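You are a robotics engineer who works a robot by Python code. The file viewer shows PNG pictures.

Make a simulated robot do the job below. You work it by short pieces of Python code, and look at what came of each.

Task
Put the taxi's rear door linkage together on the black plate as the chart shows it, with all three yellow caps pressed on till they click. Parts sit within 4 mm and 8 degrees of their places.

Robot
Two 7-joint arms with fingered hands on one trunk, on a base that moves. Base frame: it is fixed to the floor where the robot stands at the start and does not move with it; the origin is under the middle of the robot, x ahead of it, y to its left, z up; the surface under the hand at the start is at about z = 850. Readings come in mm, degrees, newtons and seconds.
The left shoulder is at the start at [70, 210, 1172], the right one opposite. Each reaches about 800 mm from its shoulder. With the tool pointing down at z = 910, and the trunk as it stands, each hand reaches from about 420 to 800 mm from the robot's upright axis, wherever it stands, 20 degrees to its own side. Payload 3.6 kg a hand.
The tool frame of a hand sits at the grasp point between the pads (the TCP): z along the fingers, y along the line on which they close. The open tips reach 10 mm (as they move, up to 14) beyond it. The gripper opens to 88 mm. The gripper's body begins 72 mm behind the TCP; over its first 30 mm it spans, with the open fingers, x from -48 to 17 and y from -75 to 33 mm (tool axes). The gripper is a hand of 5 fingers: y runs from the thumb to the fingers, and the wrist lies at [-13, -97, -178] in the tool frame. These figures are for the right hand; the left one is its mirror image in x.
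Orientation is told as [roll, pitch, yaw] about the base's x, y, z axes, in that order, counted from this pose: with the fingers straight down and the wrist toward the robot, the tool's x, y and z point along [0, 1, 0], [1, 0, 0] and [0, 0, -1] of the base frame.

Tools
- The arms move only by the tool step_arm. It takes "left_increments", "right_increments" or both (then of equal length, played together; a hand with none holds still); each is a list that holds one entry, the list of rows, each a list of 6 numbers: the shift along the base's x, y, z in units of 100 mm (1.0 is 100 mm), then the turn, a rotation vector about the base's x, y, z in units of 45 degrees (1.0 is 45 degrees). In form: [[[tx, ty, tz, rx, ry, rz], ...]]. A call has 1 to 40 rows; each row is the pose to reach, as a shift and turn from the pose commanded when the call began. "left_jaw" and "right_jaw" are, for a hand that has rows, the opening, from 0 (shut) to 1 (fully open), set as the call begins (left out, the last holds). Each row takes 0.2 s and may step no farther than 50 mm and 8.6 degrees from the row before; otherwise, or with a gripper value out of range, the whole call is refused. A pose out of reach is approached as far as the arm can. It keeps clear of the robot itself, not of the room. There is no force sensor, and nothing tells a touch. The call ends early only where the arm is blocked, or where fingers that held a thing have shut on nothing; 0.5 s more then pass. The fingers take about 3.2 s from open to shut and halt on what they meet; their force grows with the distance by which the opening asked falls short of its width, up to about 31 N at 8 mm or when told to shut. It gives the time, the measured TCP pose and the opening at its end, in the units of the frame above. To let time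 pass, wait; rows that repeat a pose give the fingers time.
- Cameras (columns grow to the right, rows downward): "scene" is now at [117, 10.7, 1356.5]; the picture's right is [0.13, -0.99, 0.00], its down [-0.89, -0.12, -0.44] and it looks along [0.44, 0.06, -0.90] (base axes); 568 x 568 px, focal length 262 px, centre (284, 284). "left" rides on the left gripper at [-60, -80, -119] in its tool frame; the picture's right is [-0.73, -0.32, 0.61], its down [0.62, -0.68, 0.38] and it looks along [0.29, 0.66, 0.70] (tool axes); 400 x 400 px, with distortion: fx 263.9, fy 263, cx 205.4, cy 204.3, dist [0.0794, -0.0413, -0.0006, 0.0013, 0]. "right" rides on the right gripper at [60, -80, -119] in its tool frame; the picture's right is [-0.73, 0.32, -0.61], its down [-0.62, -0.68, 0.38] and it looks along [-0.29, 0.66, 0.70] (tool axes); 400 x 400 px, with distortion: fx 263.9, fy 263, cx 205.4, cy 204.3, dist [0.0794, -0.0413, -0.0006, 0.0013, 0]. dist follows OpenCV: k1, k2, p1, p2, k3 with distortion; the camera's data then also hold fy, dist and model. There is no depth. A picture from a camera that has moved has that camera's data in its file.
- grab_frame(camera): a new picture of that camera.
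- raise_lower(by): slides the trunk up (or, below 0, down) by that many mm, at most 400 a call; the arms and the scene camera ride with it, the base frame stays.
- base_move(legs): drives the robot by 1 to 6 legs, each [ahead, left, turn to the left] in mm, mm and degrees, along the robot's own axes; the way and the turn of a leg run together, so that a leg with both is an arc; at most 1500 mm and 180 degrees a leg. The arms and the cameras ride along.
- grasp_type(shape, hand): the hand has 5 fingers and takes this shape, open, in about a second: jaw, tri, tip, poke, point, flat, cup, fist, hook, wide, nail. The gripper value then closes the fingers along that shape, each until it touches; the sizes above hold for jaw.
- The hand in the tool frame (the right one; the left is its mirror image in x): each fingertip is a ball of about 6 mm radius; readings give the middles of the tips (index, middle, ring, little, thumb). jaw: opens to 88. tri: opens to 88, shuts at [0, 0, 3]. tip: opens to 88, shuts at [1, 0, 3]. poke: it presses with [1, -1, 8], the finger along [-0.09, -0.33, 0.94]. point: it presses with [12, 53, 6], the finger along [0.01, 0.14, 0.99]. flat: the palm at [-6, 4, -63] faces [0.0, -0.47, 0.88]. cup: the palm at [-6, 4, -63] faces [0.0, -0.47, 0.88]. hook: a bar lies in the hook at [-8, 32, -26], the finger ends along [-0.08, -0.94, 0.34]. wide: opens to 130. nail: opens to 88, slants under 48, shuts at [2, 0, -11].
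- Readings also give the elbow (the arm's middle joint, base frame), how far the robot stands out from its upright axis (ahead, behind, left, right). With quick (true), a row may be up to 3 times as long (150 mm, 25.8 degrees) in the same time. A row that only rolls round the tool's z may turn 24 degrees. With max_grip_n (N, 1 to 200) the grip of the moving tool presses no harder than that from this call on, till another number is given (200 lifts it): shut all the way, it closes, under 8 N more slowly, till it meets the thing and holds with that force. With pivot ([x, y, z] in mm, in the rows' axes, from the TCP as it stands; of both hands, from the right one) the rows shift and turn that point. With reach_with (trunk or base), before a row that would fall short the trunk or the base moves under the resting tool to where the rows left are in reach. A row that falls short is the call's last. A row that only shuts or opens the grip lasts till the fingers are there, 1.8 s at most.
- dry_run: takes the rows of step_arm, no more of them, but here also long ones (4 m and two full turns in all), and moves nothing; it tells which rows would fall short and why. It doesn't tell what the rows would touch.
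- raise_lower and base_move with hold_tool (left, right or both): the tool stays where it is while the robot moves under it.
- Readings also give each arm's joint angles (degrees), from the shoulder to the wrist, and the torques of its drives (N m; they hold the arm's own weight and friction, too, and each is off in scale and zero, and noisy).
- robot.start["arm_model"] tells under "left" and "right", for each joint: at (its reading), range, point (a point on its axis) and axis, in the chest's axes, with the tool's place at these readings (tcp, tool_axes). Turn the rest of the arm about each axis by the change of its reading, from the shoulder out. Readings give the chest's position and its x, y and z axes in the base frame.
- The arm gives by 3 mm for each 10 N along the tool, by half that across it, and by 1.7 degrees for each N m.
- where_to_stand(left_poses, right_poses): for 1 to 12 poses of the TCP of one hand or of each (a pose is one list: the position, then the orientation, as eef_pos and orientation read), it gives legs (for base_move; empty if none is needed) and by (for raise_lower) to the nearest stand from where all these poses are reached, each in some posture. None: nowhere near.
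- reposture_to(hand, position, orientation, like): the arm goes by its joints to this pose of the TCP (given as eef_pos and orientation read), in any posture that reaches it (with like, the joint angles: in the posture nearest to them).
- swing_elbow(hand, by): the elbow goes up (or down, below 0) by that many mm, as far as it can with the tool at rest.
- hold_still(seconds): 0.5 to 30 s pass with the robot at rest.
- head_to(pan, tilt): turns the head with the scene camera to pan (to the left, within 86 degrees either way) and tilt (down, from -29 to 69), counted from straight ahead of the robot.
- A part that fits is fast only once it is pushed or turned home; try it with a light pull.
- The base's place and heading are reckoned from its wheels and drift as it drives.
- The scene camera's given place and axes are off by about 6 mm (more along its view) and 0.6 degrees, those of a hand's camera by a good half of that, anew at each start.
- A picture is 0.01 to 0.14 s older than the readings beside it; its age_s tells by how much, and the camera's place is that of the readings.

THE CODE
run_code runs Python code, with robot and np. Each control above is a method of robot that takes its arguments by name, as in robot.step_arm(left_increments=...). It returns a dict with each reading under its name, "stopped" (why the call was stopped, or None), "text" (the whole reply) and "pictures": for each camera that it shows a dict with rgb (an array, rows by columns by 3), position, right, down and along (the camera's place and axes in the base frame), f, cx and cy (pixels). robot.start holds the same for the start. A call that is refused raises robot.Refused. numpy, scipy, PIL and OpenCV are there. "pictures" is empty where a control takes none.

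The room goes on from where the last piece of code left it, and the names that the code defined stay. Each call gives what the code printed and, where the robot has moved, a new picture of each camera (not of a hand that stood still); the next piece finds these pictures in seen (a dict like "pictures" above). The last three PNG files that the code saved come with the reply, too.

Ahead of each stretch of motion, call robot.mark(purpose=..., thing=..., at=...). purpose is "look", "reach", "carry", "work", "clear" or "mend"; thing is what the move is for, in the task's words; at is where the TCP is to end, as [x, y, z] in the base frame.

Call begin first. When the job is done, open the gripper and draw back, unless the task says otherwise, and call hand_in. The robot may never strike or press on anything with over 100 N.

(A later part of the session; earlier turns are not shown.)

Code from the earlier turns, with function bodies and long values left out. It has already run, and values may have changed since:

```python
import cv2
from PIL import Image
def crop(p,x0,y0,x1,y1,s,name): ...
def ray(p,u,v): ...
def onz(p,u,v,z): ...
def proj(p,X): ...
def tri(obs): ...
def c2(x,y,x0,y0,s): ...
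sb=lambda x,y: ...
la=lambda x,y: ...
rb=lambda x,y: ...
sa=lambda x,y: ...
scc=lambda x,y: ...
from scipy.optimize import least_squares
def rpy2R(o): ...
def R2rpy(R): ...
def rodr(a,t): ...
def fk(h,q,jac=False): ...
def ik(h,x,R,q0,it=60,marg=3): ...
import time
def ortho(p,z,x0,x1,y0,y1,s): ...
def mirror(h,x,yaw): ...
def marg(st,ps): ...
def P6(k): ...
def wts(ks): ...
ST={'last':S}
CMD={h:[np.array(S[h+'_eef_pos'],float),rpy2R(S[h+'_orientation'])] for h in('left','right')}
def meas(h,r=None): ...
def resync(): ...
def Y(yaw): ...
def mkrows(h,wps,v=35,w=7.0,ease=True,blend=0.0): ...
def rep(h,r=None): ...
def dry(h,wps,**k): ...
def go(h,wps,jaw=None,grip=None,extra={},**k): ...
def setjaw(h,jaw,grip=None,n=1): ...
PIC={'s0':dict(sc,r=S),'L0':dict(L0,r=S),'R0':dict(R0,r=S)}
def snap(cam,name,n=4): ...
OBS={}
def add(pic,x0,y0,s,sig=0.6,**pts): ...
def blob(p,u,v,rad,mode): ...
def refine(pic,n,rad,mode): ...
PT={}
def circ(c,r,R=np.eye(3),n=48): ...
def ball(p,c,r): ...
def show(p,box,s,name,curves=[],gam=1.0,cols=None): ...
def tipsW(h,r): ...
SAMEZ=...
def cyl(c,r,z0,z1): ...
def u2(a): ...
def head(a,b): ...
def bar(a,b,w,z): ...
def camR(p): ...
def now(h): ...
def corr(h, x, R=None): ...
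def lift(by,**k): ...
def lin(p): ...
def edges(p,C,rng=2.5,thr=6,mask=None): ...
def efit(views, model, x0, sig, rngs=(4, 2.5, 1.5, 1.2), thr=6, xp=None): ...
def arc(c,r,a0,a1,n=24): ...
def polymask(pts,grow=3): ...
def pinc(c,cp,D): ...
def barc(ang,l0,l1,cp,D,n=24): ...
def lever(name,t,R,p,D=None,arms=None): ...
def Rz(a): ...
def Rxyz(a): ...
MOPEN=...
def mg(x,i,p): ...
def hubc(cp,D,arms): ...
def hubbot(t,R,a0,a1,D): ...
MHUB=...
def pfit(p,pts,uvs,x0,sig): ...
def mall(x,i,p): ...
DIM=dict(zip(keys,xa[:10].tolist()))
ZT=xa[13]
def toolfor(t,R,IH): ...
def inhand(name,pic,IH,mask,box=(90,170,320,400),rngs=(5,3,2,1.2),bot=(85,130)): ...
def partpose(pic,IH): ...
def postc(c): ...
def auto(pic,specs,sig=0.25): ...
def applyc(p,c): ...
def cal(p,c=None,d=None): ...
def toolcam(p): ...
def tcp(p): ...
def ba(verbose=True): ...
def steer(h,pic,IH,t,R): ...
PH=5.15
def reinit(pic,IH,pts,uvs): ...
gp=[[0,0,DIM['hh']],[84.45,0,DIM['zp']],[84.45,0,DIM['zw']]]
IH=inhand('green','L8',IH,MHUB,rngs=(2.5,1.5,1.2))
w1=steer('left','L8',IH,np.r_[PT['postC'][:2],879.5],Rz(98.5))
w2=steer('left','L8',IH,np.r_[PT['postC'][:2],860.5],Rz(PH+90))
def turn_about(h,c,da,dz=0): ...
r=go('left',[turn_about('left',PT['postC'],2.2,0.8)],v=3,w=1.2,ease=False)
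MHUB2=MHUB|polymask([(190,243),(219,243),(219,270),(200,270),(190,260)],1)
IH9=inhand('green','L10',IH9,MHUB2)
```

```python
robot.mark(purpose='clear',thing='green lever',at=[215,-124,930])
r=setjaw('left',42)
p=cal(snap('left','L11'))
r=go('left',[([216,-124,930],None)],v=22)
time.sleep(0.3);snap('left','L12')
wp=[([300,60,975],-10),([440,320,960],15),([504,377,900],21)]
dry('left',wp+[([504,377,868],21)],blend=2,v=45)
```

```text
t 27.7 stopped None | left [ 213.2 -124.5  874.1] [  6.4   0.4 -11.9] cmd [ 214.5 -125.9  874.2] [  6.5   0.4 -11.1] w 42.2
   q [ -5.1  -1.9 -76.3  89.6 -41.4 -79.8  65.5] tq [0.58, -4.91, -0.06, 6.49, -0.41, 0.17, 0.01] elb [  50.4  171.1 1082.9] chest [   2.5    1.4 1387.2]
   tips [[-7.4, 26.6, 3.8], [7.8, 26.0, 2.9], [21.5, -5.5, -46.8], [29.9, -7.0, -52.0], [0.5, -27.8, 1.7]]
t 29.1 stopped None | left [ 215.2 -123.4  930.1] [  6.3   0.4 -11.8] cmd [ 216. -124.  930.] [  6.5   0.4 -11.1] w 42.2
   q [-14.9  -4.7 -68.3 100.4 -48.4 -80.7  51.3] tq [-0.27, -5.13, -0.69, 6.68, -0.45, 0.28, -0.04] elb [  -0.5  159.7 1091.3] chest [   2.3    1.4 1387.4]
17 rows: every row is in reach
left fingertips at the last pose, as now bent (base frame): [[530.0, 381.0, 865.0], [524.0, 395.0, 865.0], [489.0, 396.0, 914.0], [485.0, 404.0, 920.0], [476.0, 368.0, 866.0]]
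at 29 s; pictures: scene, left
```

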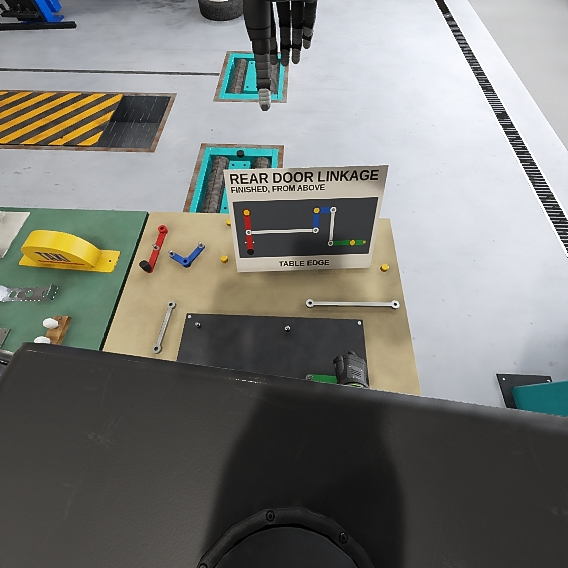

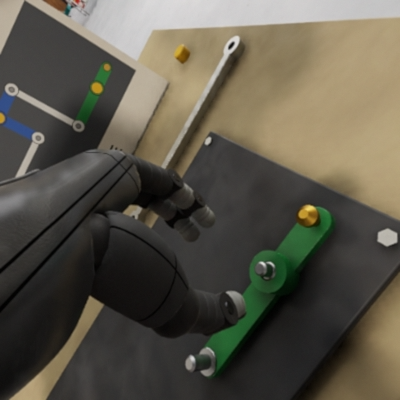

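```python
auto('L11',[('boltNR',None,20,'b'),('chc',None,9,'y'),('boltFR',None,5.5,'b')])
auto('L12',[('boltNR',None,13,'b'),('chc',None,9,'y'),('boltFR',None,5.5,'b'),('l2b',None,5,'d')])
def topfit(pic,n,r=3.4,X=None,sig=0.3,rngs=(3,2,1.2)):
    p=cal(PIC[pic]);X=PT[n] if X is None else np.array(X,float)
    def m(x,i,p):
        c=np.r_[x[:2],X[2]];a=head(c,p['position']);nn=u2(a+90)*(r+1.0+x[2])
        return [arc(c,r+x[3],a+100,a+260,14),arc(c,r+x[3],a-60,a+60,8)]+[np.linspace(c+k*nn-[0,0,1.5],c+k*nn-[0,0,7],6) for k in(1,-1)]
    x=efit([(p,None)],m,np.r_[X[:2],0,0],[3,3,0.3,0.1],rngs=rngs);u,v=proj(p,np.r_[x[:2],X[2]])[0]
    OBS[(pic,n)]=(u,v,sig);return show(p,(u-15,v-15,int(u-15)+30,int(v-15)+30),12,None,m(x,0,p),0.7)
ims=[topfit(k,'postC',3.2) for k in('L6','L10','L11','L12')]
ba(['postC','postA','postB','bluehub','redhub'])
Image.fromarray(np.hstack(ims)).save('b.png')
views=[(cal(PIC['L11']),MOPEN|polymask([(190,240),(222,240),(222,270),(190,270)],1)),(cal(PIC['L12']),MOPEN|polymask([(254,260),(276,260),(276,280),(254,280)],1))]
m=lambda x,i,p:lever('green',x[:3],Rz(x[3]),p)
xg=efit(views,m,[209.4,-127.5,860,93],[2,2,2,3])
show(views[1][0],(170,190,350,390),6,'a.png',m(xg,1,views[1][0]),0.7)
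dry('left',wp+[([504,377,868],21),([504,377,930],21),([390,200,960],-60),([325.5,28.5,950],-130),([325.5,28.5,877],-130)],v=80,w=8.5,ease=False)
```

```text
boltNR 351.3 208.0 d 22.4  [-2.4  1.3]
chc 59.1 64.5 d 12.6  [0.1 1.1]
boltFR 168.9 114.4 d 7.2  [-0.3  1. ]
boltNR 387.0 236.9 d 18.6  [-2.  -1.1]
chc 96.5 87.5 d 11.9  [-0.7 -0.2]
boltFR 207.5 140.4 d 6.8  [-0.9 -0.3]
l2b 230.8 45.2 d 5.6  [-0.8 -0.2]
fit [209.36, -128.86, -0.18, 0.73] sd [0.1, 0.1, 0.11, 0.08] n 32 med 0.32
fit [209.71, -127.96, 0.41, 0.28] sd [0.06, 0.06, 0.09, 0.05] n 31 med 0.09
fit [209.99, -127.36, -0.12, 0.27] sd [0.08, 0.08, 0.13, 0.06] n 33 med 0.27
fit [209.87, -128.43, 0.02, 1.14] sd [0.1, 0.09, 0.12, 0.08] n 29 med 0.22
left [0.07, -1.82, 1.83, 0.18, 0.07, -0.01] [0.38, 0.42, 0.74, 0.09, 0.08, 0.09]
right [0.84, 2.14, 0.49, -0.28, 0.11, 0.04] [1.41, 1.39, 1.15, 0.19, 0.19, 0.16]
scene [-1.54, -0.07, -8.55, 0.02, -0.01, -0.0] [1.4, 1.42, 1.12, 0.16, 0.14, 0.12]
L3 rms 0.49 [0.29, -0.16, 0.07, 0.13, -0.04, -0.03] [('postC', [-0.8, -1.3]), ('postB', [-0.9, -0.4])]
R0 rms 0.26 [0.03, 0.09, 0.02, -0.04, 0.02, 0.01] [('cap2', [1.0, -0.0])]
s2 rms 0.43 [0.03, 0.0, -0.02, 0.01, -0.01, -0.02] [('ghub', [-0.8, 1.2])]
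bluehub [503.57, 377.4, 869.2] [0.9 0.6 1.2]
postA [302.51, 277.19, 888.08] [0.6 0.7 0.7]
postB [325.45, 28.61, 888.06] [1.  1.2 0.7]
postC [209.05, -128.54, 888.23] [0.6 0.5 0.7]
redhub [618.94, 494.02, 869.2] [1.3 1.1 1.2]
fit [209.86, -127.71, 860.58, 93.56] sd [0.06, 0.08, 0.09, 0.03] n 252 med 0.34
28 rows: every row is in reach
left fingertips at the last pose, as now bent (base frame): [[301.0, 14.0, 874.0], [313.0, 5.0, 874.0], [344.0, 20.0, 923.0], [351.0, 15.0, 929.0], [342.0, 51.0, 875.0]]
at 29 s; pictures: scene, b.png, a.png
```

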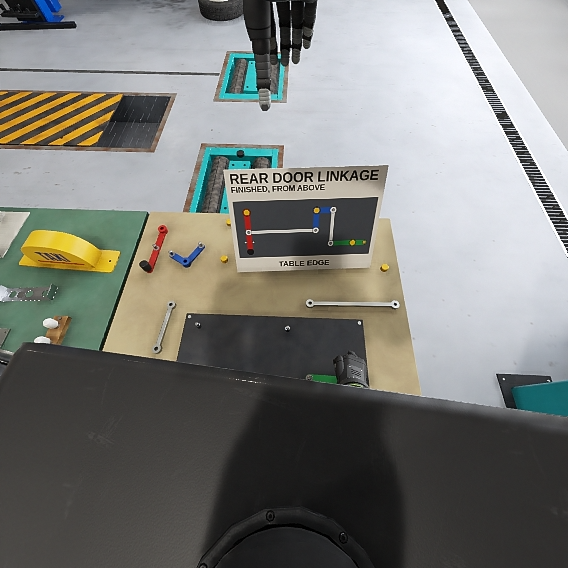

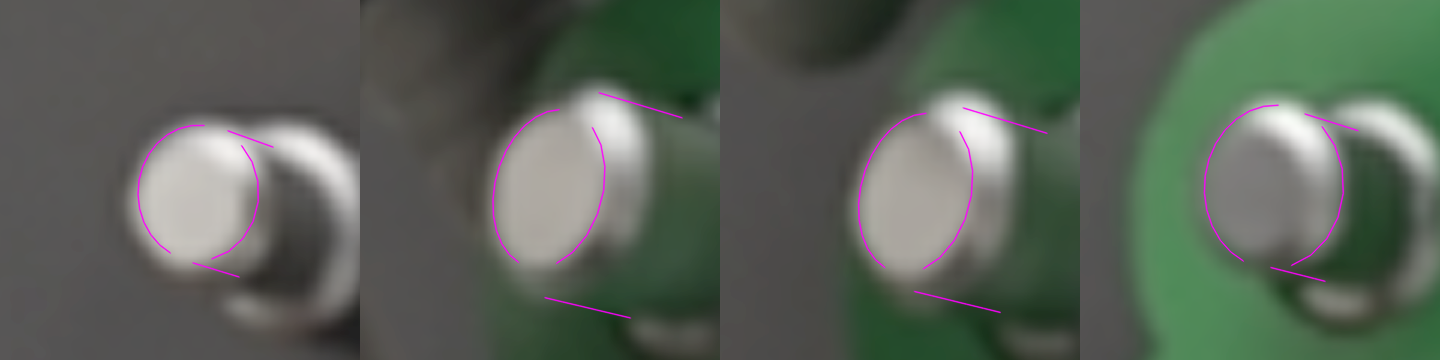

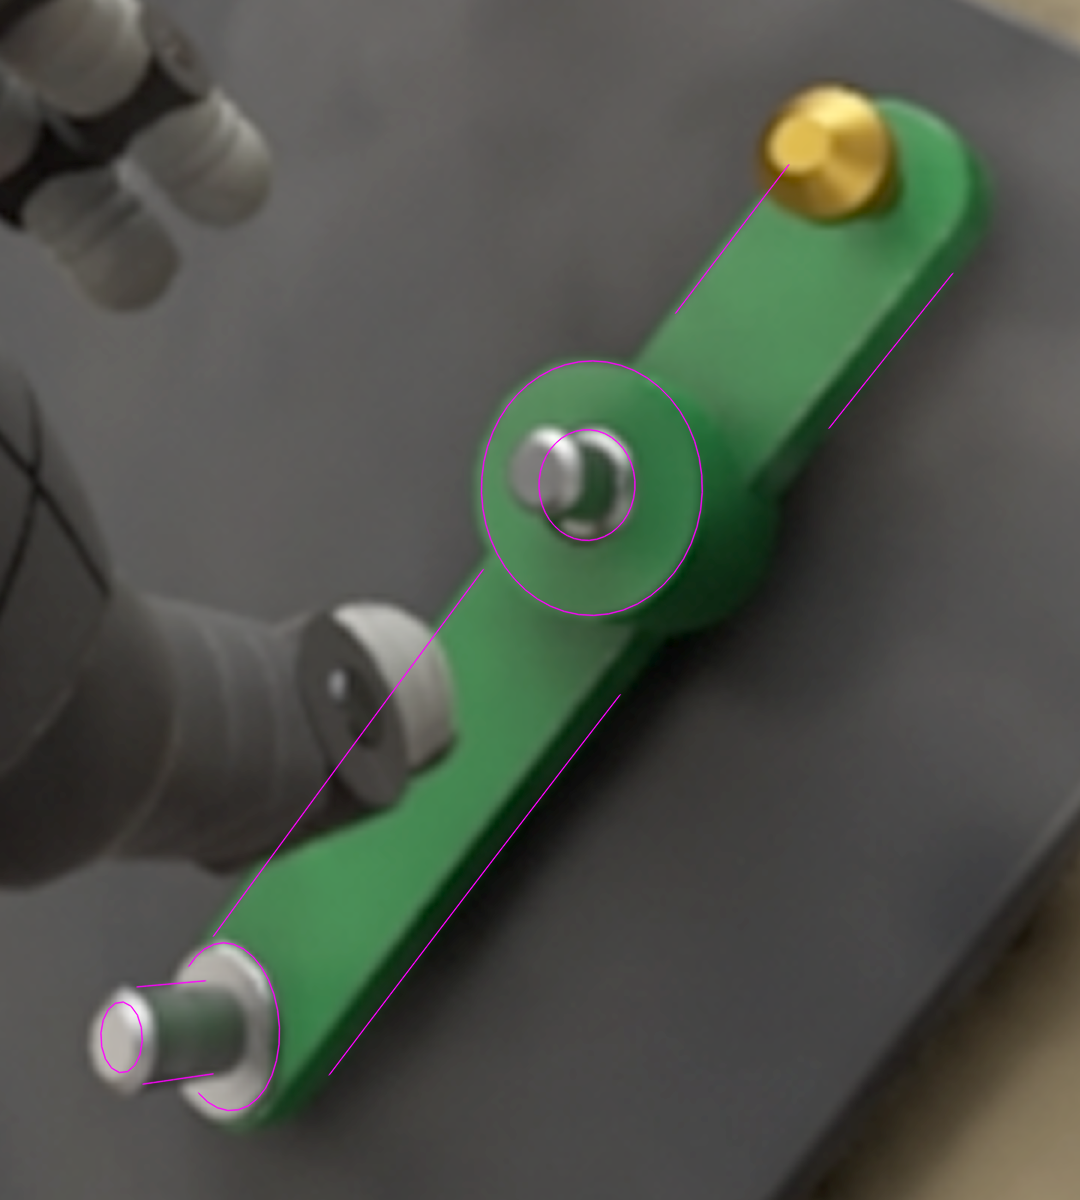

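```python
for k,xy in(('L6',(186,199)),('L10',(188,193)),('L11',(192,196)),('L12',(178,192))):
    u,v,_=OBS[(k,'postC')];add(k,int(u-15),int(v-15),12,sig=0.3,postC=xy)
robot.mark(purpose='reach',thing='blue bell crank',at=[504,377,868])
wp=[([300,60,975],-10),([440,320,955],15),([504,377,915],21),([504,377,893],21)]
r=go('left',wp,blend=1.2,v=45,jaw=46)
time.sleep(0.5)
p=cal(snap('left','L13'));snap('scene','s13');print(tcp(PIC['L13'])[0])
show(p,(0,0,400,400),3,'a.png',lever('blue',np.array([503.6,377.4,ZT]),Rz(-23.8),p),0.8)
```

```text
t 33.4 stopped None | left [502.7 377.1 892.2] [-0.1  0.  20.3] cmd [504. 377. 893.] [ 0.  0. 21.] w 45.4
   q [  3.3  25.5  -2.3  84.5  10.7 -52.9  25.3] tq [5.29, 5.74, 2.31, 6.48, -0.26, 0.4, 0.03] elb [ 114.7  341.5 1111.6] chest [   2.1    1.2 1387.3]
[502.7 377.8 891.6]
at 33 s; pictures: scene, left, a.png
```

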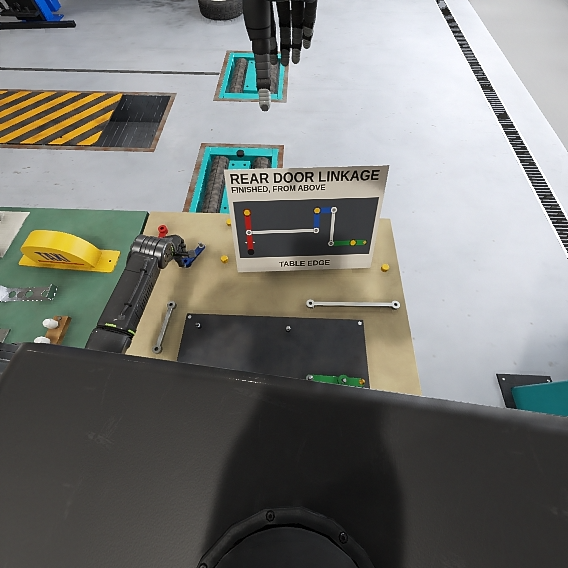

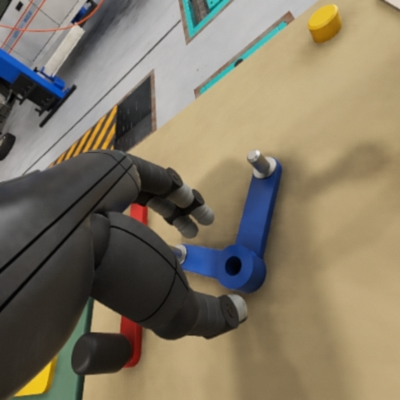

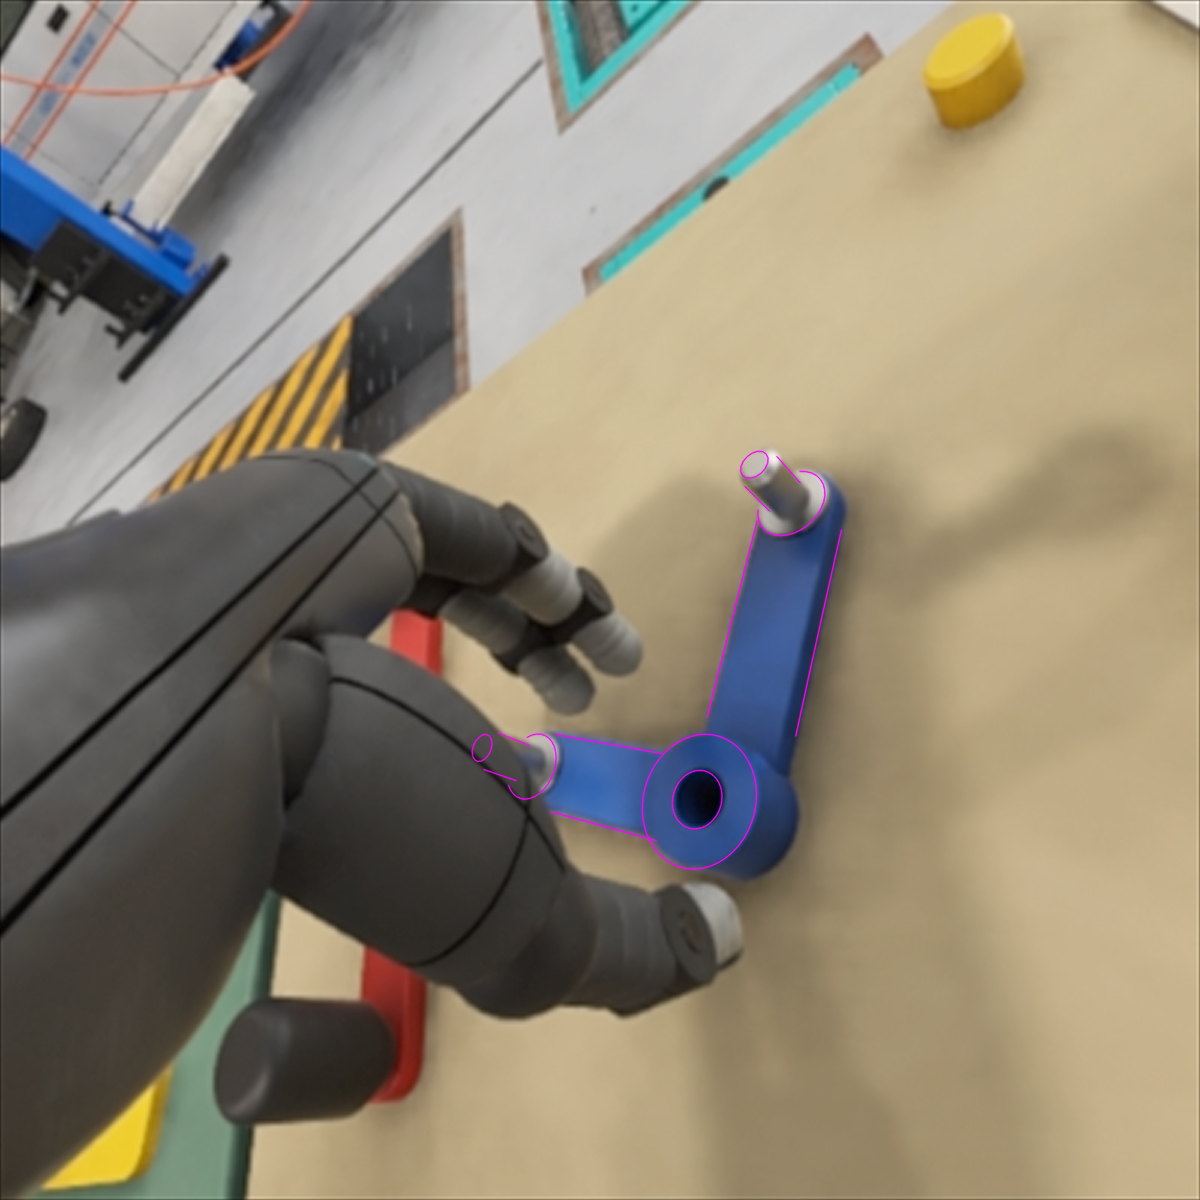

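```python
auto('L13',[('bluehub',None,15,'d')]);add('L13',0,0,3,sig=0.4,bp2=(755,464),cap3=(968,51));add('L13',0,0,3,sig=1,knob=(243,1063))
ba(['L13','bluehub','bp2','cap3','knob','postB'])
x,R=tcp(PIC['L13']);tx=np.r_[PT['bluehub'][:2],868.6]-Y(21)@[-0.4,-0.5,0];print(x,tx)
def steerT(h,pic,tx,tR):
    xs,Rs=tcp(PIC[pic]);tR=Y(tR) if np.isscalar(tR) else tR
    return (CMD[h][0]+np.array(tx)-xs,tR@Rs.T@CMD[h][1])
r=go('left',[steerT('left','L13',tx,21)],v=10)
time.sleep(0.3)
p=cal(snap('left','L14'));auto('L14',[('bluehub',None,16,'d')]);ba(['L14']);x,R=tcp(PIC['L14']);print(x,R.T@(PT['bluehub']-x),r['left_fingertips'])
```

```text
bluehub 232.9 265.3 d 17.6  [ 1.3 -0.6]
left [0.02, -1.89, 1.9, 0.15, 0.08, 0.01] [0.36, 0.41, 0.68, 0.09, 0.08, 0.08]
right [0.76, 2.33, 0.6, -0.25, 0.11, 0.06] [1.39, 1.36, 1.11, 0.18, 0.19, 0.16]
scene [-1.71, -0.06, -8.26, 0.03, 0.0, -0.0] [1.37, 1.39, 1.08, 0.16, 0.13, 0.12]
L13 rms 0.17 [-0.14, 0.1, 0.07, -0.01, -0.01, 0.05] []
L3 rms 0.43 [0.29, -0.14, 0.08, 0.12, -0.04, -0.04] [('postC', [-0.8, -1.1])]
R0 rms 0.27 [0.03, 0.09, 0.02, -0.04, 0.02, 0.01] [('cap2', [1.1, 0.0])]
s2 rms 0.39 [0.04, 0.01, -0.03, 0.01, -0.01, -0.02] [('ghub', [-0.3, 1.3])]
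bluehub [503.98, 377.31, 868.34] [0.6 0.6 1. ]
bp2 [573.51, 347.94, 876.96] [1.  0.6 0.9]
cap3 [679.71, 276.84, 864.43] [1.3 0.7 1. ]
knob [463.86, 486.91, 894.63] [0.7 1.2 1.3]
postB [325.61, 28.57, 887.63] [1.  1.2 0.7]
[502.7 378.  891.6] [504.3 377.9 868.6]
t 34.7 stopped None | left [504.  377.5 869.5] [-0.4 -0.4 21.2] cmd [505.6 376.8 870. ] [ 0.1 -0.1 21.8] w 45.4
   q [  4.2  23.8  -2.7  79.3   8.8 -48.5  26. ] tq [5.11, 5.78, 2.13, 5.99, -0.24, 0.54, 0.01] elb [ 117.9  334.3 1109. ] chest [   2.1    1.2 1387.3]
bluehub 211.9 258.5 d 18.9  [-0.4  0.2]
left [0.03, -1.91, 1.87, 0.15, 0.07, 0.01] [0.36, 0.4, 0.67, 0.09, 0.08, 0.08]
right [0.78, 2.33, 0.56, -0.25, 0.1, 0.06] [1.38, 1.36, 1.1, 0.18, 0.19, 0.16]
scene [-1.68, -0.03, -8.3, 0.03, -0.0, -0.01] [1.37, 1.38, 1.07, 0.16, 0.13, 0.12]
L14 rms 0.01 [0.09, -0.05, 0.01, 0.01, 0.01, -0.0] []
L3 rms 0.43 [0.29, -0.15, 0.09, 0.12, -0.04, -0.04] [('postC', [-0.8, -1.1])]
R0 rms 0.27 [0.03, 0.09, 0.02, -0.04, 0.02, 0.01] [('cap2', [1.1, 0.0])]
s2 rms 0.39 [0.04, 0.01, -0.03, 0.01, -0.01, -0.02] [('ghub', [-0.3, 1.3])]
[504.1 378.5 868.6] [-1.  -0.6  0.2] [[-7.2, 29.4, 3.2], [7.9, 28.8, 3.0], [20.7, -6.3, -46.4], [29.9, -7.0, -52.0], [0.2, -28.5, 2.0]]
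at 35 s; pictures: scene, left
```

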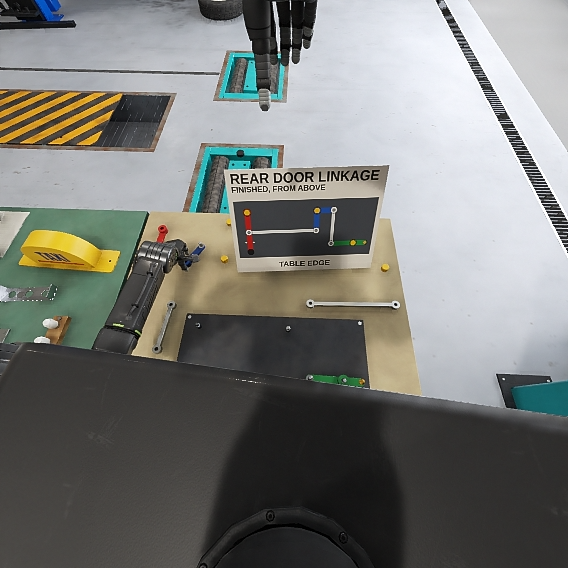

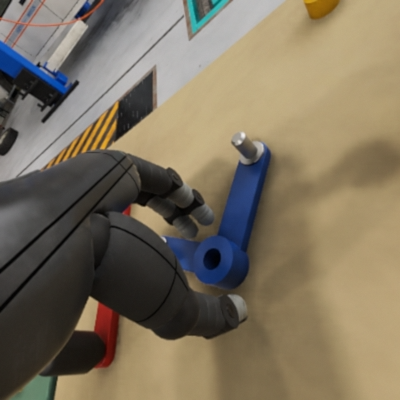

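```python
def close_at(h,d,jaw,grip,n=5):
    d=np.array(d,float);rows=[list(d/100)+[0.,0.,0.]]*n
    r=robot.step_arm(**{h+'_increments':[[[float(a) for a in q] for q in rows]],h+'_jaw':jaw/88,'max_grip_n':grip});ST['last']=r;CMD[h][0]=CMD[h][0]+d;rep(h);print(r[h+'_fingertips']);return r
r=close_at('left',[0,-0.3,-1.4],0,18)
time.sleep(0.3)
p=cal(snap('left','L15'));x,R=tcp(PIC['L15']);print(x)
IH=[R.T@(np.r_[PT['bluehub'][:2],851.2]-x),R.T@Rz(-23.3)]
IH=inhand('blue','L15',IH,MHUB,box=(130,120,310,330),bot=(235,290));partpose('L15',IH)
```

```text
t 36.2 stopped None | left [504.7 377.4 868.6] [-0.4 -0.4 21.2] cmd [505.6 376.5 868.6] [ 0.1 -0.1 21.8] w 21.8
   q [  4.3  23.6  -2.7  79.1   8.6 -48.3  26. ] tq [4.81, 5.62, 2.19, 6.02, -0.17, 0.32, -0.01] elb [ 118.5  332.9 1107.8] chest [   2.3    1.3 1387.3]
[[-7.0, 15.2, 3.4], [7.2, 17.5, 2.4], [20.7, -6.3, -46.4], [29.9, -7.0, -52.0], [0.3, -20.5, 3.1]]
[503.5 377.5 868.2]
fit [0.52, -1.31, 15.72, -0.18, 0.37, -0.25] sd [0.09, 0.17, 0.22, 0.17, 0.15, 0.12] n 178 med 0.09
part [502.2 377.5 852.5] [ -0.2   0.4 -23.6]
at 36 s; pictures: scene, left, a.png
```

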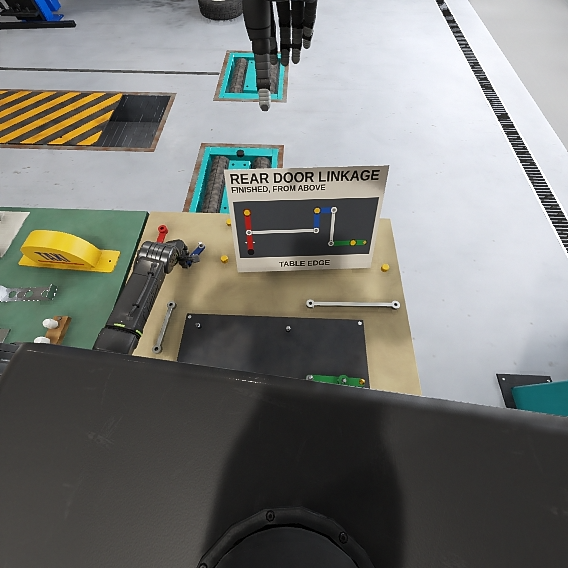

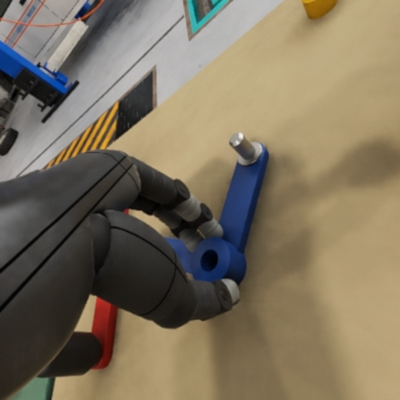

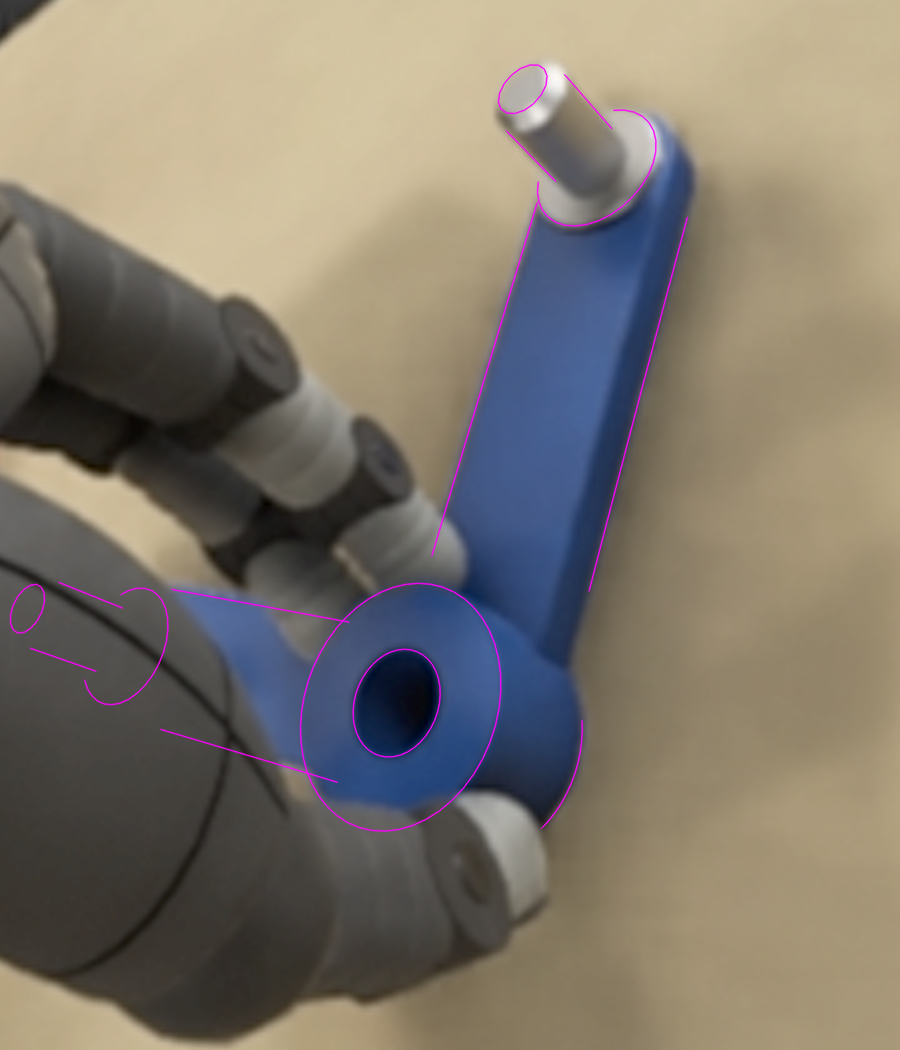

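```python
robot.mark(purpose='carry',thing='blue bell crank',at=[325.6,28.6,877])
r=go('left',[(CMD['left'][0]+[-5,0,45],None)],v=14);print(r['left_fingertips'])
time.sleep(0.3)
p=cal(snap('left','L16'))
IH=inhand('blue','L16',IH,MHUB,box=(130,120,310,330),bot=(235,290));partpose('L16',IH)
```

```text
t 37.8 stopped None | left [498.4 377.8 913.9] [-0.4 -0.3 21.2] cmd [500.6 376.5 913.6] [ 0.1 -0.1 21.8] w 18.4
   q [  1.9  26.6  -1.7  89.7  10.7 -56.6  27.4] tq [5.27, 7.12, 2.88, 7.45, -0.22, 0.59, -0.02] elb [ 107.2  347.5 1114.5] chest [   2.3    1.6 1387.3]
[[-6.6, 14.1, 3.1], [6.4, 16.4, 3.1], [20.7, -5.2, -54.0], [31.0, -4.2, -59.0], [1.8, -16.4, 2.2]]
fit [1.95, -1.44, 15.37, -1.2, 1.74, -4.42] sd [0.1, 0.2, 0.26, 0.18, 0.19, 0.15] n 172 med 0.12
part [497.2 378.9 896.9] [ -1.3   2.  -28. ]
at 38 s; pictures: scene, left, a.png
```

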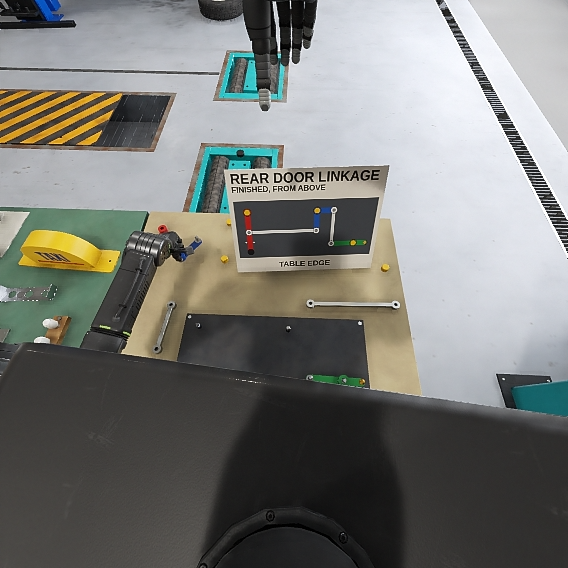

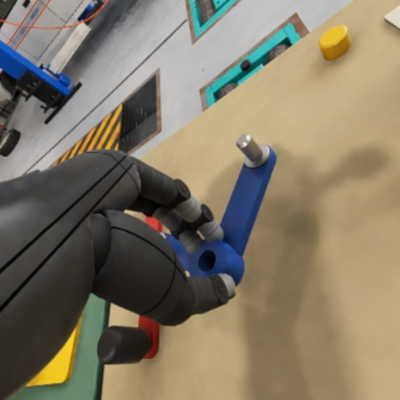

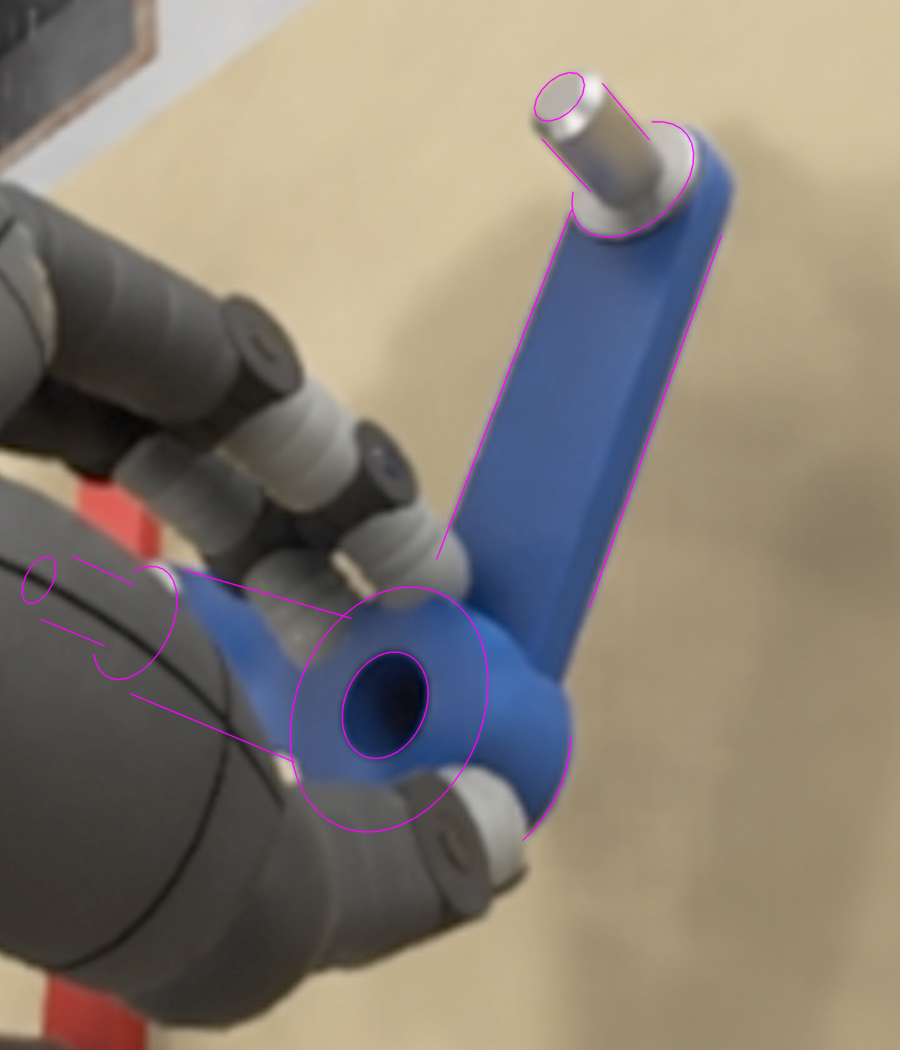

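```python
tx,tR=toolfor([325.6,28.6,925],Rz(PH+180),IH);print(tx,R2rpy(tR))
wp=[([450,330,950],-15),([365,170,962],-78),(tx,tR)]
dry('left',wp+[(tx-[0,0,65],tR)],blend=2,v=42,w=7.5)
r=go('left',wp,blend=2,v=42,w=7.5);print(r['left_fingertips'])
time.sleep(0.5)
p=cal(snap('left','L17'));snap('scene','s17')
IH=inhand('blue','L17',IH,MHUB,box=(130,120,310,330),bot=(235,290));partpose('L17',IH)
show(p,(220,240,300,320),12,'b.png',postc(PT['postB']),0.6)
def vis(pic,mask=None):
    p=cal(PIC[pic])
    for n in PT:
        d=PT[n]-p['position']
        if d@p['along']/np.linalg.norm(d)>0.65:
            u,v=proj(p,PT[n])[0]
            if 5<u<395 and 5<v<395 and not (MHUB if mask is None else mask)[int(v),int(u)]:print(n,(round(u,1),round(v,1)),end='; ')
    print()
vis('L17')
```

```text
[323.8  29.  940.4] [  -1.    -2.7 -125.6]
24 rows: every row is in reach
left fingertips at the last pose, as now bent (base frame): [[308.0, 23.0, 873.0], [318.0, 13.0, 873.0], [345.0, 23.0, 929.0], [353.0, 17.0, 933.0], [333.0, 43.0, 872.0]]
t 42.8 stopped None | left [323.4  27.9 940.5] [  -1.    -2.6 -126.1] cmd [323.8  29.  940.4] [  -1.    -2.7 -125.6] w 18.3
   q [ 35.1  31.  -70.3  97.9  81.6 -70.3 -73.5] tq [6.34, 2.02, 3.75, 4.89, 0.62, 0.27, -0.02] elb [ 236.6  345.6 1165.7] chest [   3.2    0.6 1386.7]
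[[-6.6, 14.1, 3.1], [6.4, 16.4, 3.1], [21.0, -3.2, -55.3], [31.0, -4.2, -59.0], [-0.1, -15.6, 1.9]]
fit [1.94, -1.59, 14.63, 0.6, 1.52, 1.15] sd [0.1, 0.2, 0.27, 0.22, 0.19, 0.16] n 166 med 0.21
part [324.4  29.8 923.7] [   0.3    1.6 -173.9]
l2a (np.float64(170.0), np.float64(365.8)); postB (np.float64(250.3), np.float64(283.3)); postC (np.float64(184.6), np.float64(141.8)); plNR (np.float64(176.7), np.float64(128.8)); boltNR (np.float64(179.2), np.float64(131.8));
at 43 s; pictures: scene, left, a.png, b.png
```

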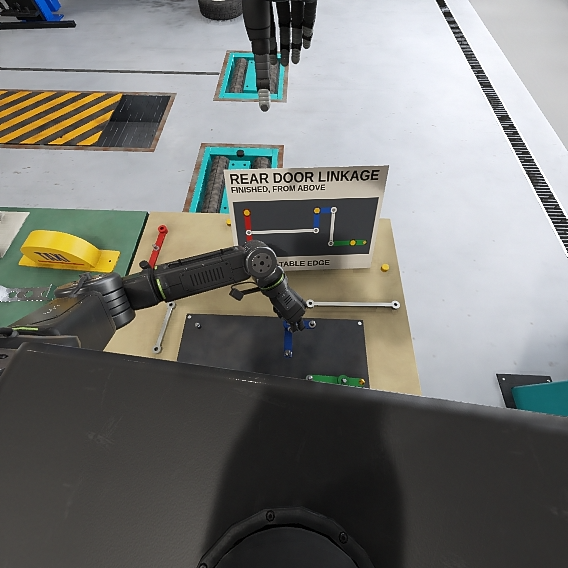

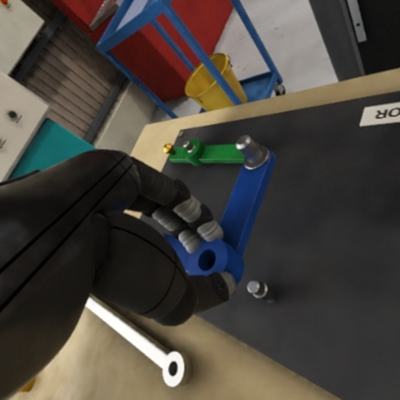

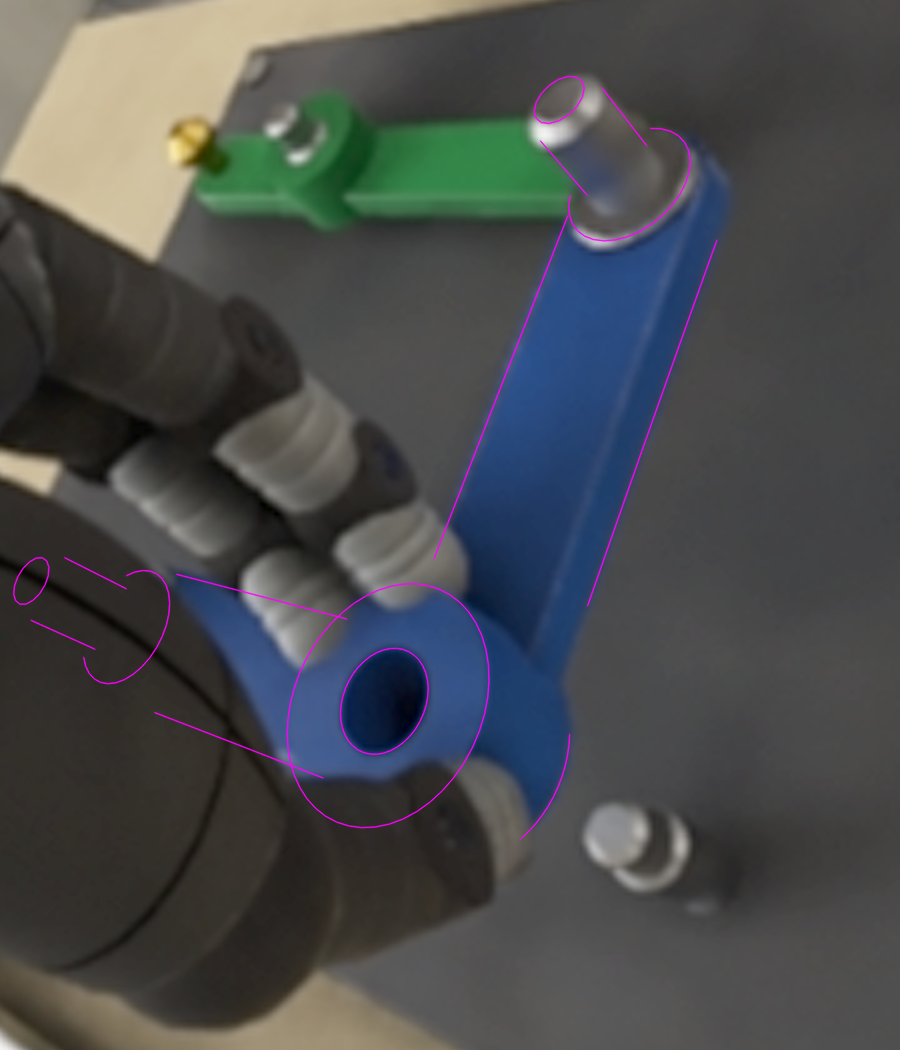

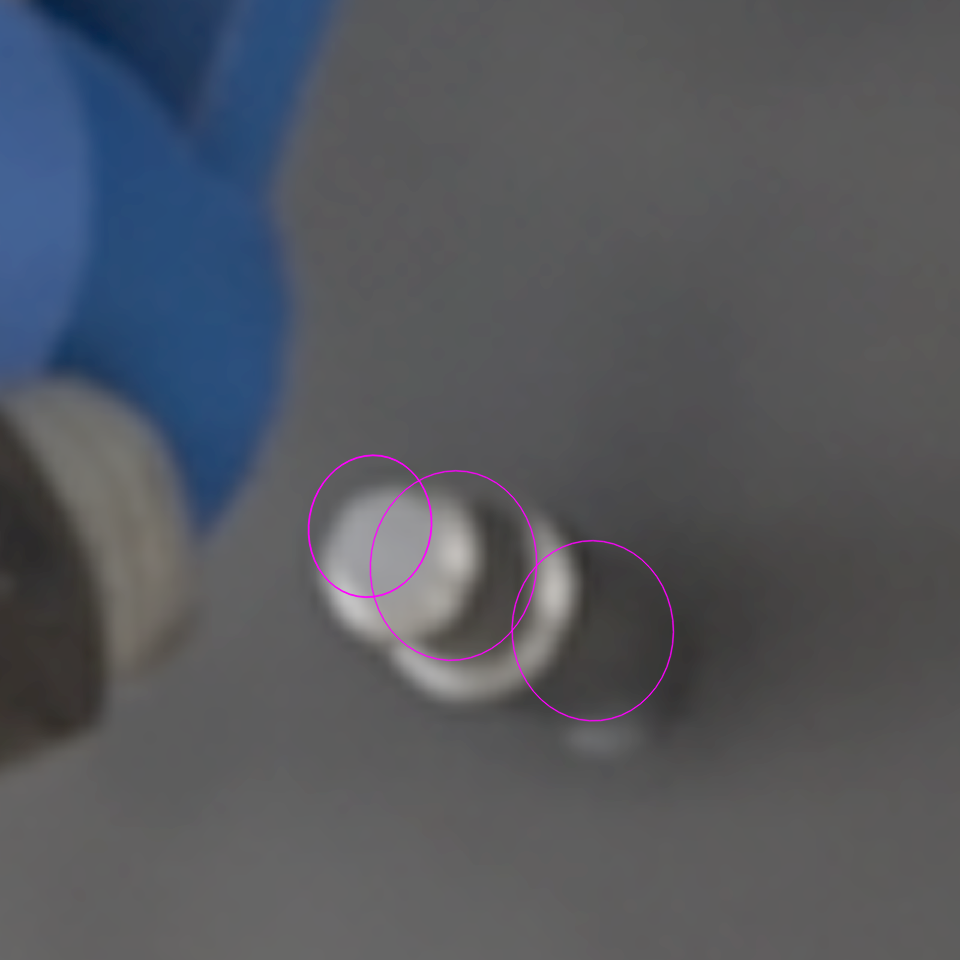

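```python
add('L17',220,240,12,sig=0.3,postB=(389,560));add('L17',130,120,5,sig=0.5,postC=(278,117),boltNR=(253,67))
auto('L17',[('l2a',(173,368),12,'d')])
def corner(pic,n,uv=None,sig=0.35):
    p=PIC[pic];g=cv2.cvtColor(p['rgb'],cv2.COLOR_RGB2GRAY).astype(np.float32)
    uv=proj(cal(p),PT[n])[0] if uv is None else uv
    c=cv2.cornerSubPix(g,np.array([[uv]],np.float32),(4,4),(-1,-1),(3,40,0.001))[0,0];print(n,c,c-np.array(uv));OBS[(pic,n)]=(float(c[0]),float(c[1]),sig)
corner('L17','labNR',(365,106));corner('L17','labFR',(360,125))
SAMEZ.append((['labNR','labFR','labNL','labFL','plFL'],0.4))
corner('L2','labFL',(281,21));corner('L2','labNL',(294,8));corner('L3','labFL',(145,117));corner('L3','labNL',(151,106));corner('L3','labFR',(117,96),0.7);corner('L3','labNR',(124,88),0.7)
ba(['L17','postA','postB','postC','l2a','labNR','labFR','labFL'])
IH=inhand('blue','L17',IH,MHUB,box=(130,120,310,330),bot=(235,290));partpose('L17',IH)
r=go('left',[steer('left','L17',IH,np.r_[PT['postB'][:2],893],Rz(PH+180))],v=11)
time.sleep(0.4)
p=cal(snap('left','L18'));vis('L18')
IH=inhand('blue','L18',IH,MHUB,box=(130,120,310,330),bot=(235,290));partpose('L18',IH)
```

```text
l2a 172.6 368.2 d 11.4  [2.7 2.4]
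labNR [364.3 106.9] [-0.7  0.9]
labFR [358.9 125.5] [-1.1  0.5]
labFL [280.5  21.5] [-0.5  0.5]
labNL [294.6   7.6] [ 0.6 -0.4]
labFL [143.8 117.3] [-1.2  0.3]
labNL [151.5 106.6] [0.5 0.6]
labFR [116.8  96. ] [-0.2  0. ]
labNR [122.7  87.7] [-1.3 -0.3]
left [0.01, -2.02, 2.57, 0.07, 0.06, 0.03] [0.36, 0.39, 0.56, 0.08, 0.08, 0.07]
right [0.17, 2.47, 1.22, -0.24, 0.09, 0.12] [1.34, 1.35, 1.04, 0.18, 0.19, 0.15]
scene [-1.64, -0.13, -7.18, 0.03, -0.04, -0.01] [1.31, 1.37, 0.97, 0.15, 0.13, 0.11]
L17 rms 0.14 [-0.5, -0.44, 0.02, 0.1, -0.1, 0.11] []
L3 rms 0.53 [0.28, -0.08, 0.09, 0.05, -0.01, -0.04] [('postC', [-1.1, -1.6]), ('postB', [-1.2, -0.4])]
R0 rms 0.30 [0.01, 0.1, 0.05, -0.04, 0.01, 0.02] [('cap2', [1.2, -0.0])]
s2 rms 0.39 [0.05, 0.01, -0.05, 0.01, -0.01, -0.02] [('ghub', [-0.3, 1.3])]
l2a [415.4, -26.27, 862.64] [0.5 0.5 0.6]
labFL [162.34, 183.4, 860.19] [0.5 1.6 0.9]
labFR [175.12, 44.85, 860.29] [0.8 0.6 0.9]
labNR [156.98, 43.26, 860.31] [0.9 0.6 0.9]
postA [303.03, 277.25, 887.13] [0.5 0.6 0.7]
postB [326.62, 28.71, 887.04] [0.4 0.5 0.7]
postC [210.14, -127.47, 887.18] [0.5 0.4 0.6]
fit [2.23, -1.24, 15.04, -0.03, 0.1, 0.05] sd [0.1, 0.2, 0.27, 0.22, 0.19, 0.16] n 167 med 0.21
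part [324.2  28.5 924. ] [   0.4    1.7 -174. ]
t 44.8 stopped None | left [326.9  29.9 909.6] [  -2.5   -3.9 -126.9] cmd [326.7  29.2 909.5] [  -2.5   -3.5 -126.4] w 17.8
   q [ 36.6  28.8 -74.3  89.3  85.8 -67.9 -80. ] tq [6.68, 1.81, 3.79, 5.32, 0.62, 0.13, 0.0] elb [ 244.7  334.9 1167.3] chest [   3.3    0.5 1387.1]
l2a (np.float64(143.4), np.float64(365.4)); postB (np.float64(229.1), np.float64(268.6)); postC (np.float64(169.1), np.float64(128.7)); plNR (np.float64(167.6), np.float64(119.2)); boltNR (np.float64(166.1), np.float64(122.5)); labFR (np.float64(347.4), np.float64(101.3)); labNR (np.float64(353.1), np.float64(82.5)); 
fit [2.13, -1.68, 14.66, -0.13, 0.78, -0.98] sd [0.11, 0.24, 0.32, 0.22, 0.22, 0.17] n 163 med 0.24
part [328.6  29.8 893.8] [   0.2    0.5 -176. ]
at 45 s; pictures: scene, left, a.png
```

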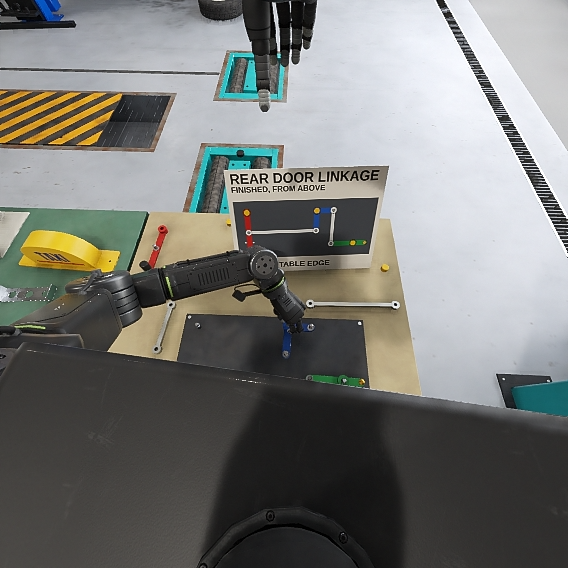

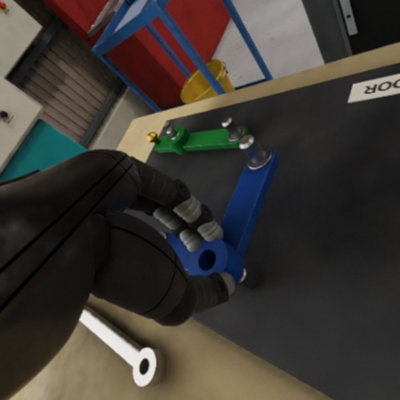

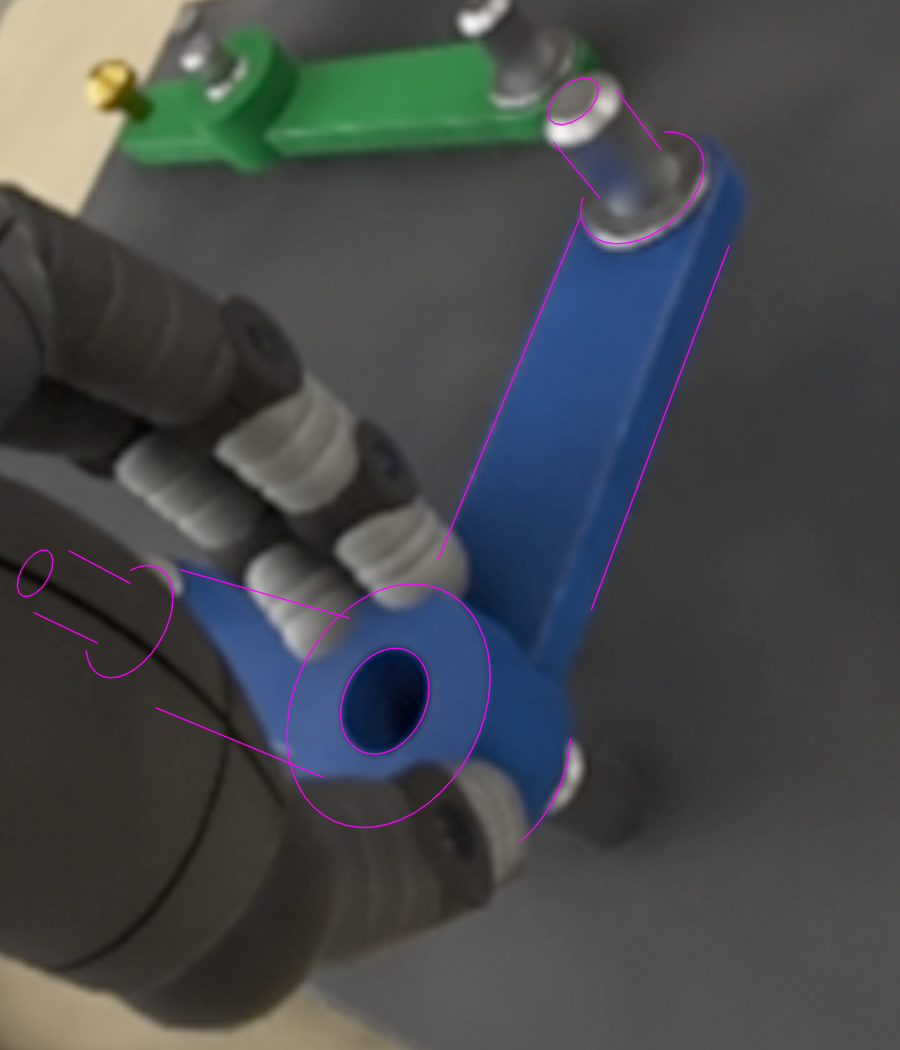

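```python
auto('L18',[('l2a',None,14,'d')]);corner('L18','labNR');corner('L18','labFR');add('L18',130,120,5,sig=0.5,postC=(195,46))
ba(['L18','postB','bluehub'])
IH=inhand('blue','L18',IH,MHUB,box=(130,120,310,330),bot=(235,290));partpose('L18',IH)
def deepen(IH,z,h='left',hh=None):
    c=toolcam(PIC['L18'] if h=='left' else PIC['R0'])['position'];return [c+(IH[0]-c)*(z-c[2])/(IH[0][2]-c[2]),IH[1]]
print('grasp depth',tcp(PIC['L15'])[0][2]-PT['bluehub'][2]+DIM['hh'])
IHd=deepen(IH,16.5);print(IHd[0]);partpose('L18',IHd)
p=cal(PIC['L18']);show(p,(215,245,275,300),16,'b.png',postc(PT['postB']),0.5)
```

```text
l2a 143.8 366.1 d 12.3  [0.4 0.7]
labNR [352.6  83.6] [-0.5  1.1]
labFR [347.1 102.4] [-0.2  1.1]
left [-0.01, -2.1, 2.63, 0.06, 0.07, 0.04] [0.35, 0.38, 0.53, 0.08, 0.07, 0.07]
right [0.1, 2.48, 1.34, -0.24, 0.09, 0.13] [1.33, 1.35, 1.03, 0.18, 0.19, 0.15]
scene [-1.57, -0.08, -7.04, 0.04, -0.04, -0.02] [1.3, 1.37, 0.94, 0.15, 0.13, 0.11]
L18 rms 0.17 [-0.12, -0.27, -0.17, 0.04, 0.03, 0.03] []
L3 rms 0.58 [0.29, -0.06, 0.08, 0.05, -0.0, -0.04] [('postC', [-1.3, -1.7]), ('postB', [-1.4, -0.4])]
R0 rms 0.30 [0.0, 0.1, 0.05, -0.04, 0.01, 0.02] [('cap2', [1.2, -0.0])]
s2 rms 0.40 [0.05, 0.01, -0.05, 0.01, -0.01, -0.02] [('ghub', [-0.4, 1.3])]
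bluehub [504.15, 377.59, 868.04] [0.5 0.5 0.9]
postB [326.69, 28.78, 887.04] [0.4 0.5 0.6]
fit [2.08, -1.71, 14.57, -0.01, 0.06, 0.03] sd [0.11, 0.24, 0.32, 0.22, 0.21, 0.17] n 163 med 0.26
part [328.3  29.9 894.2] [   0.2    0.5 -176.1]
grasp depth 17.410073731532584
[ 3.  -0.6 16.5]
part [328.2  28.4 892.3] [   0.2    0.5 -176.1]
at 45 s; pictures: a.png, b.png
```

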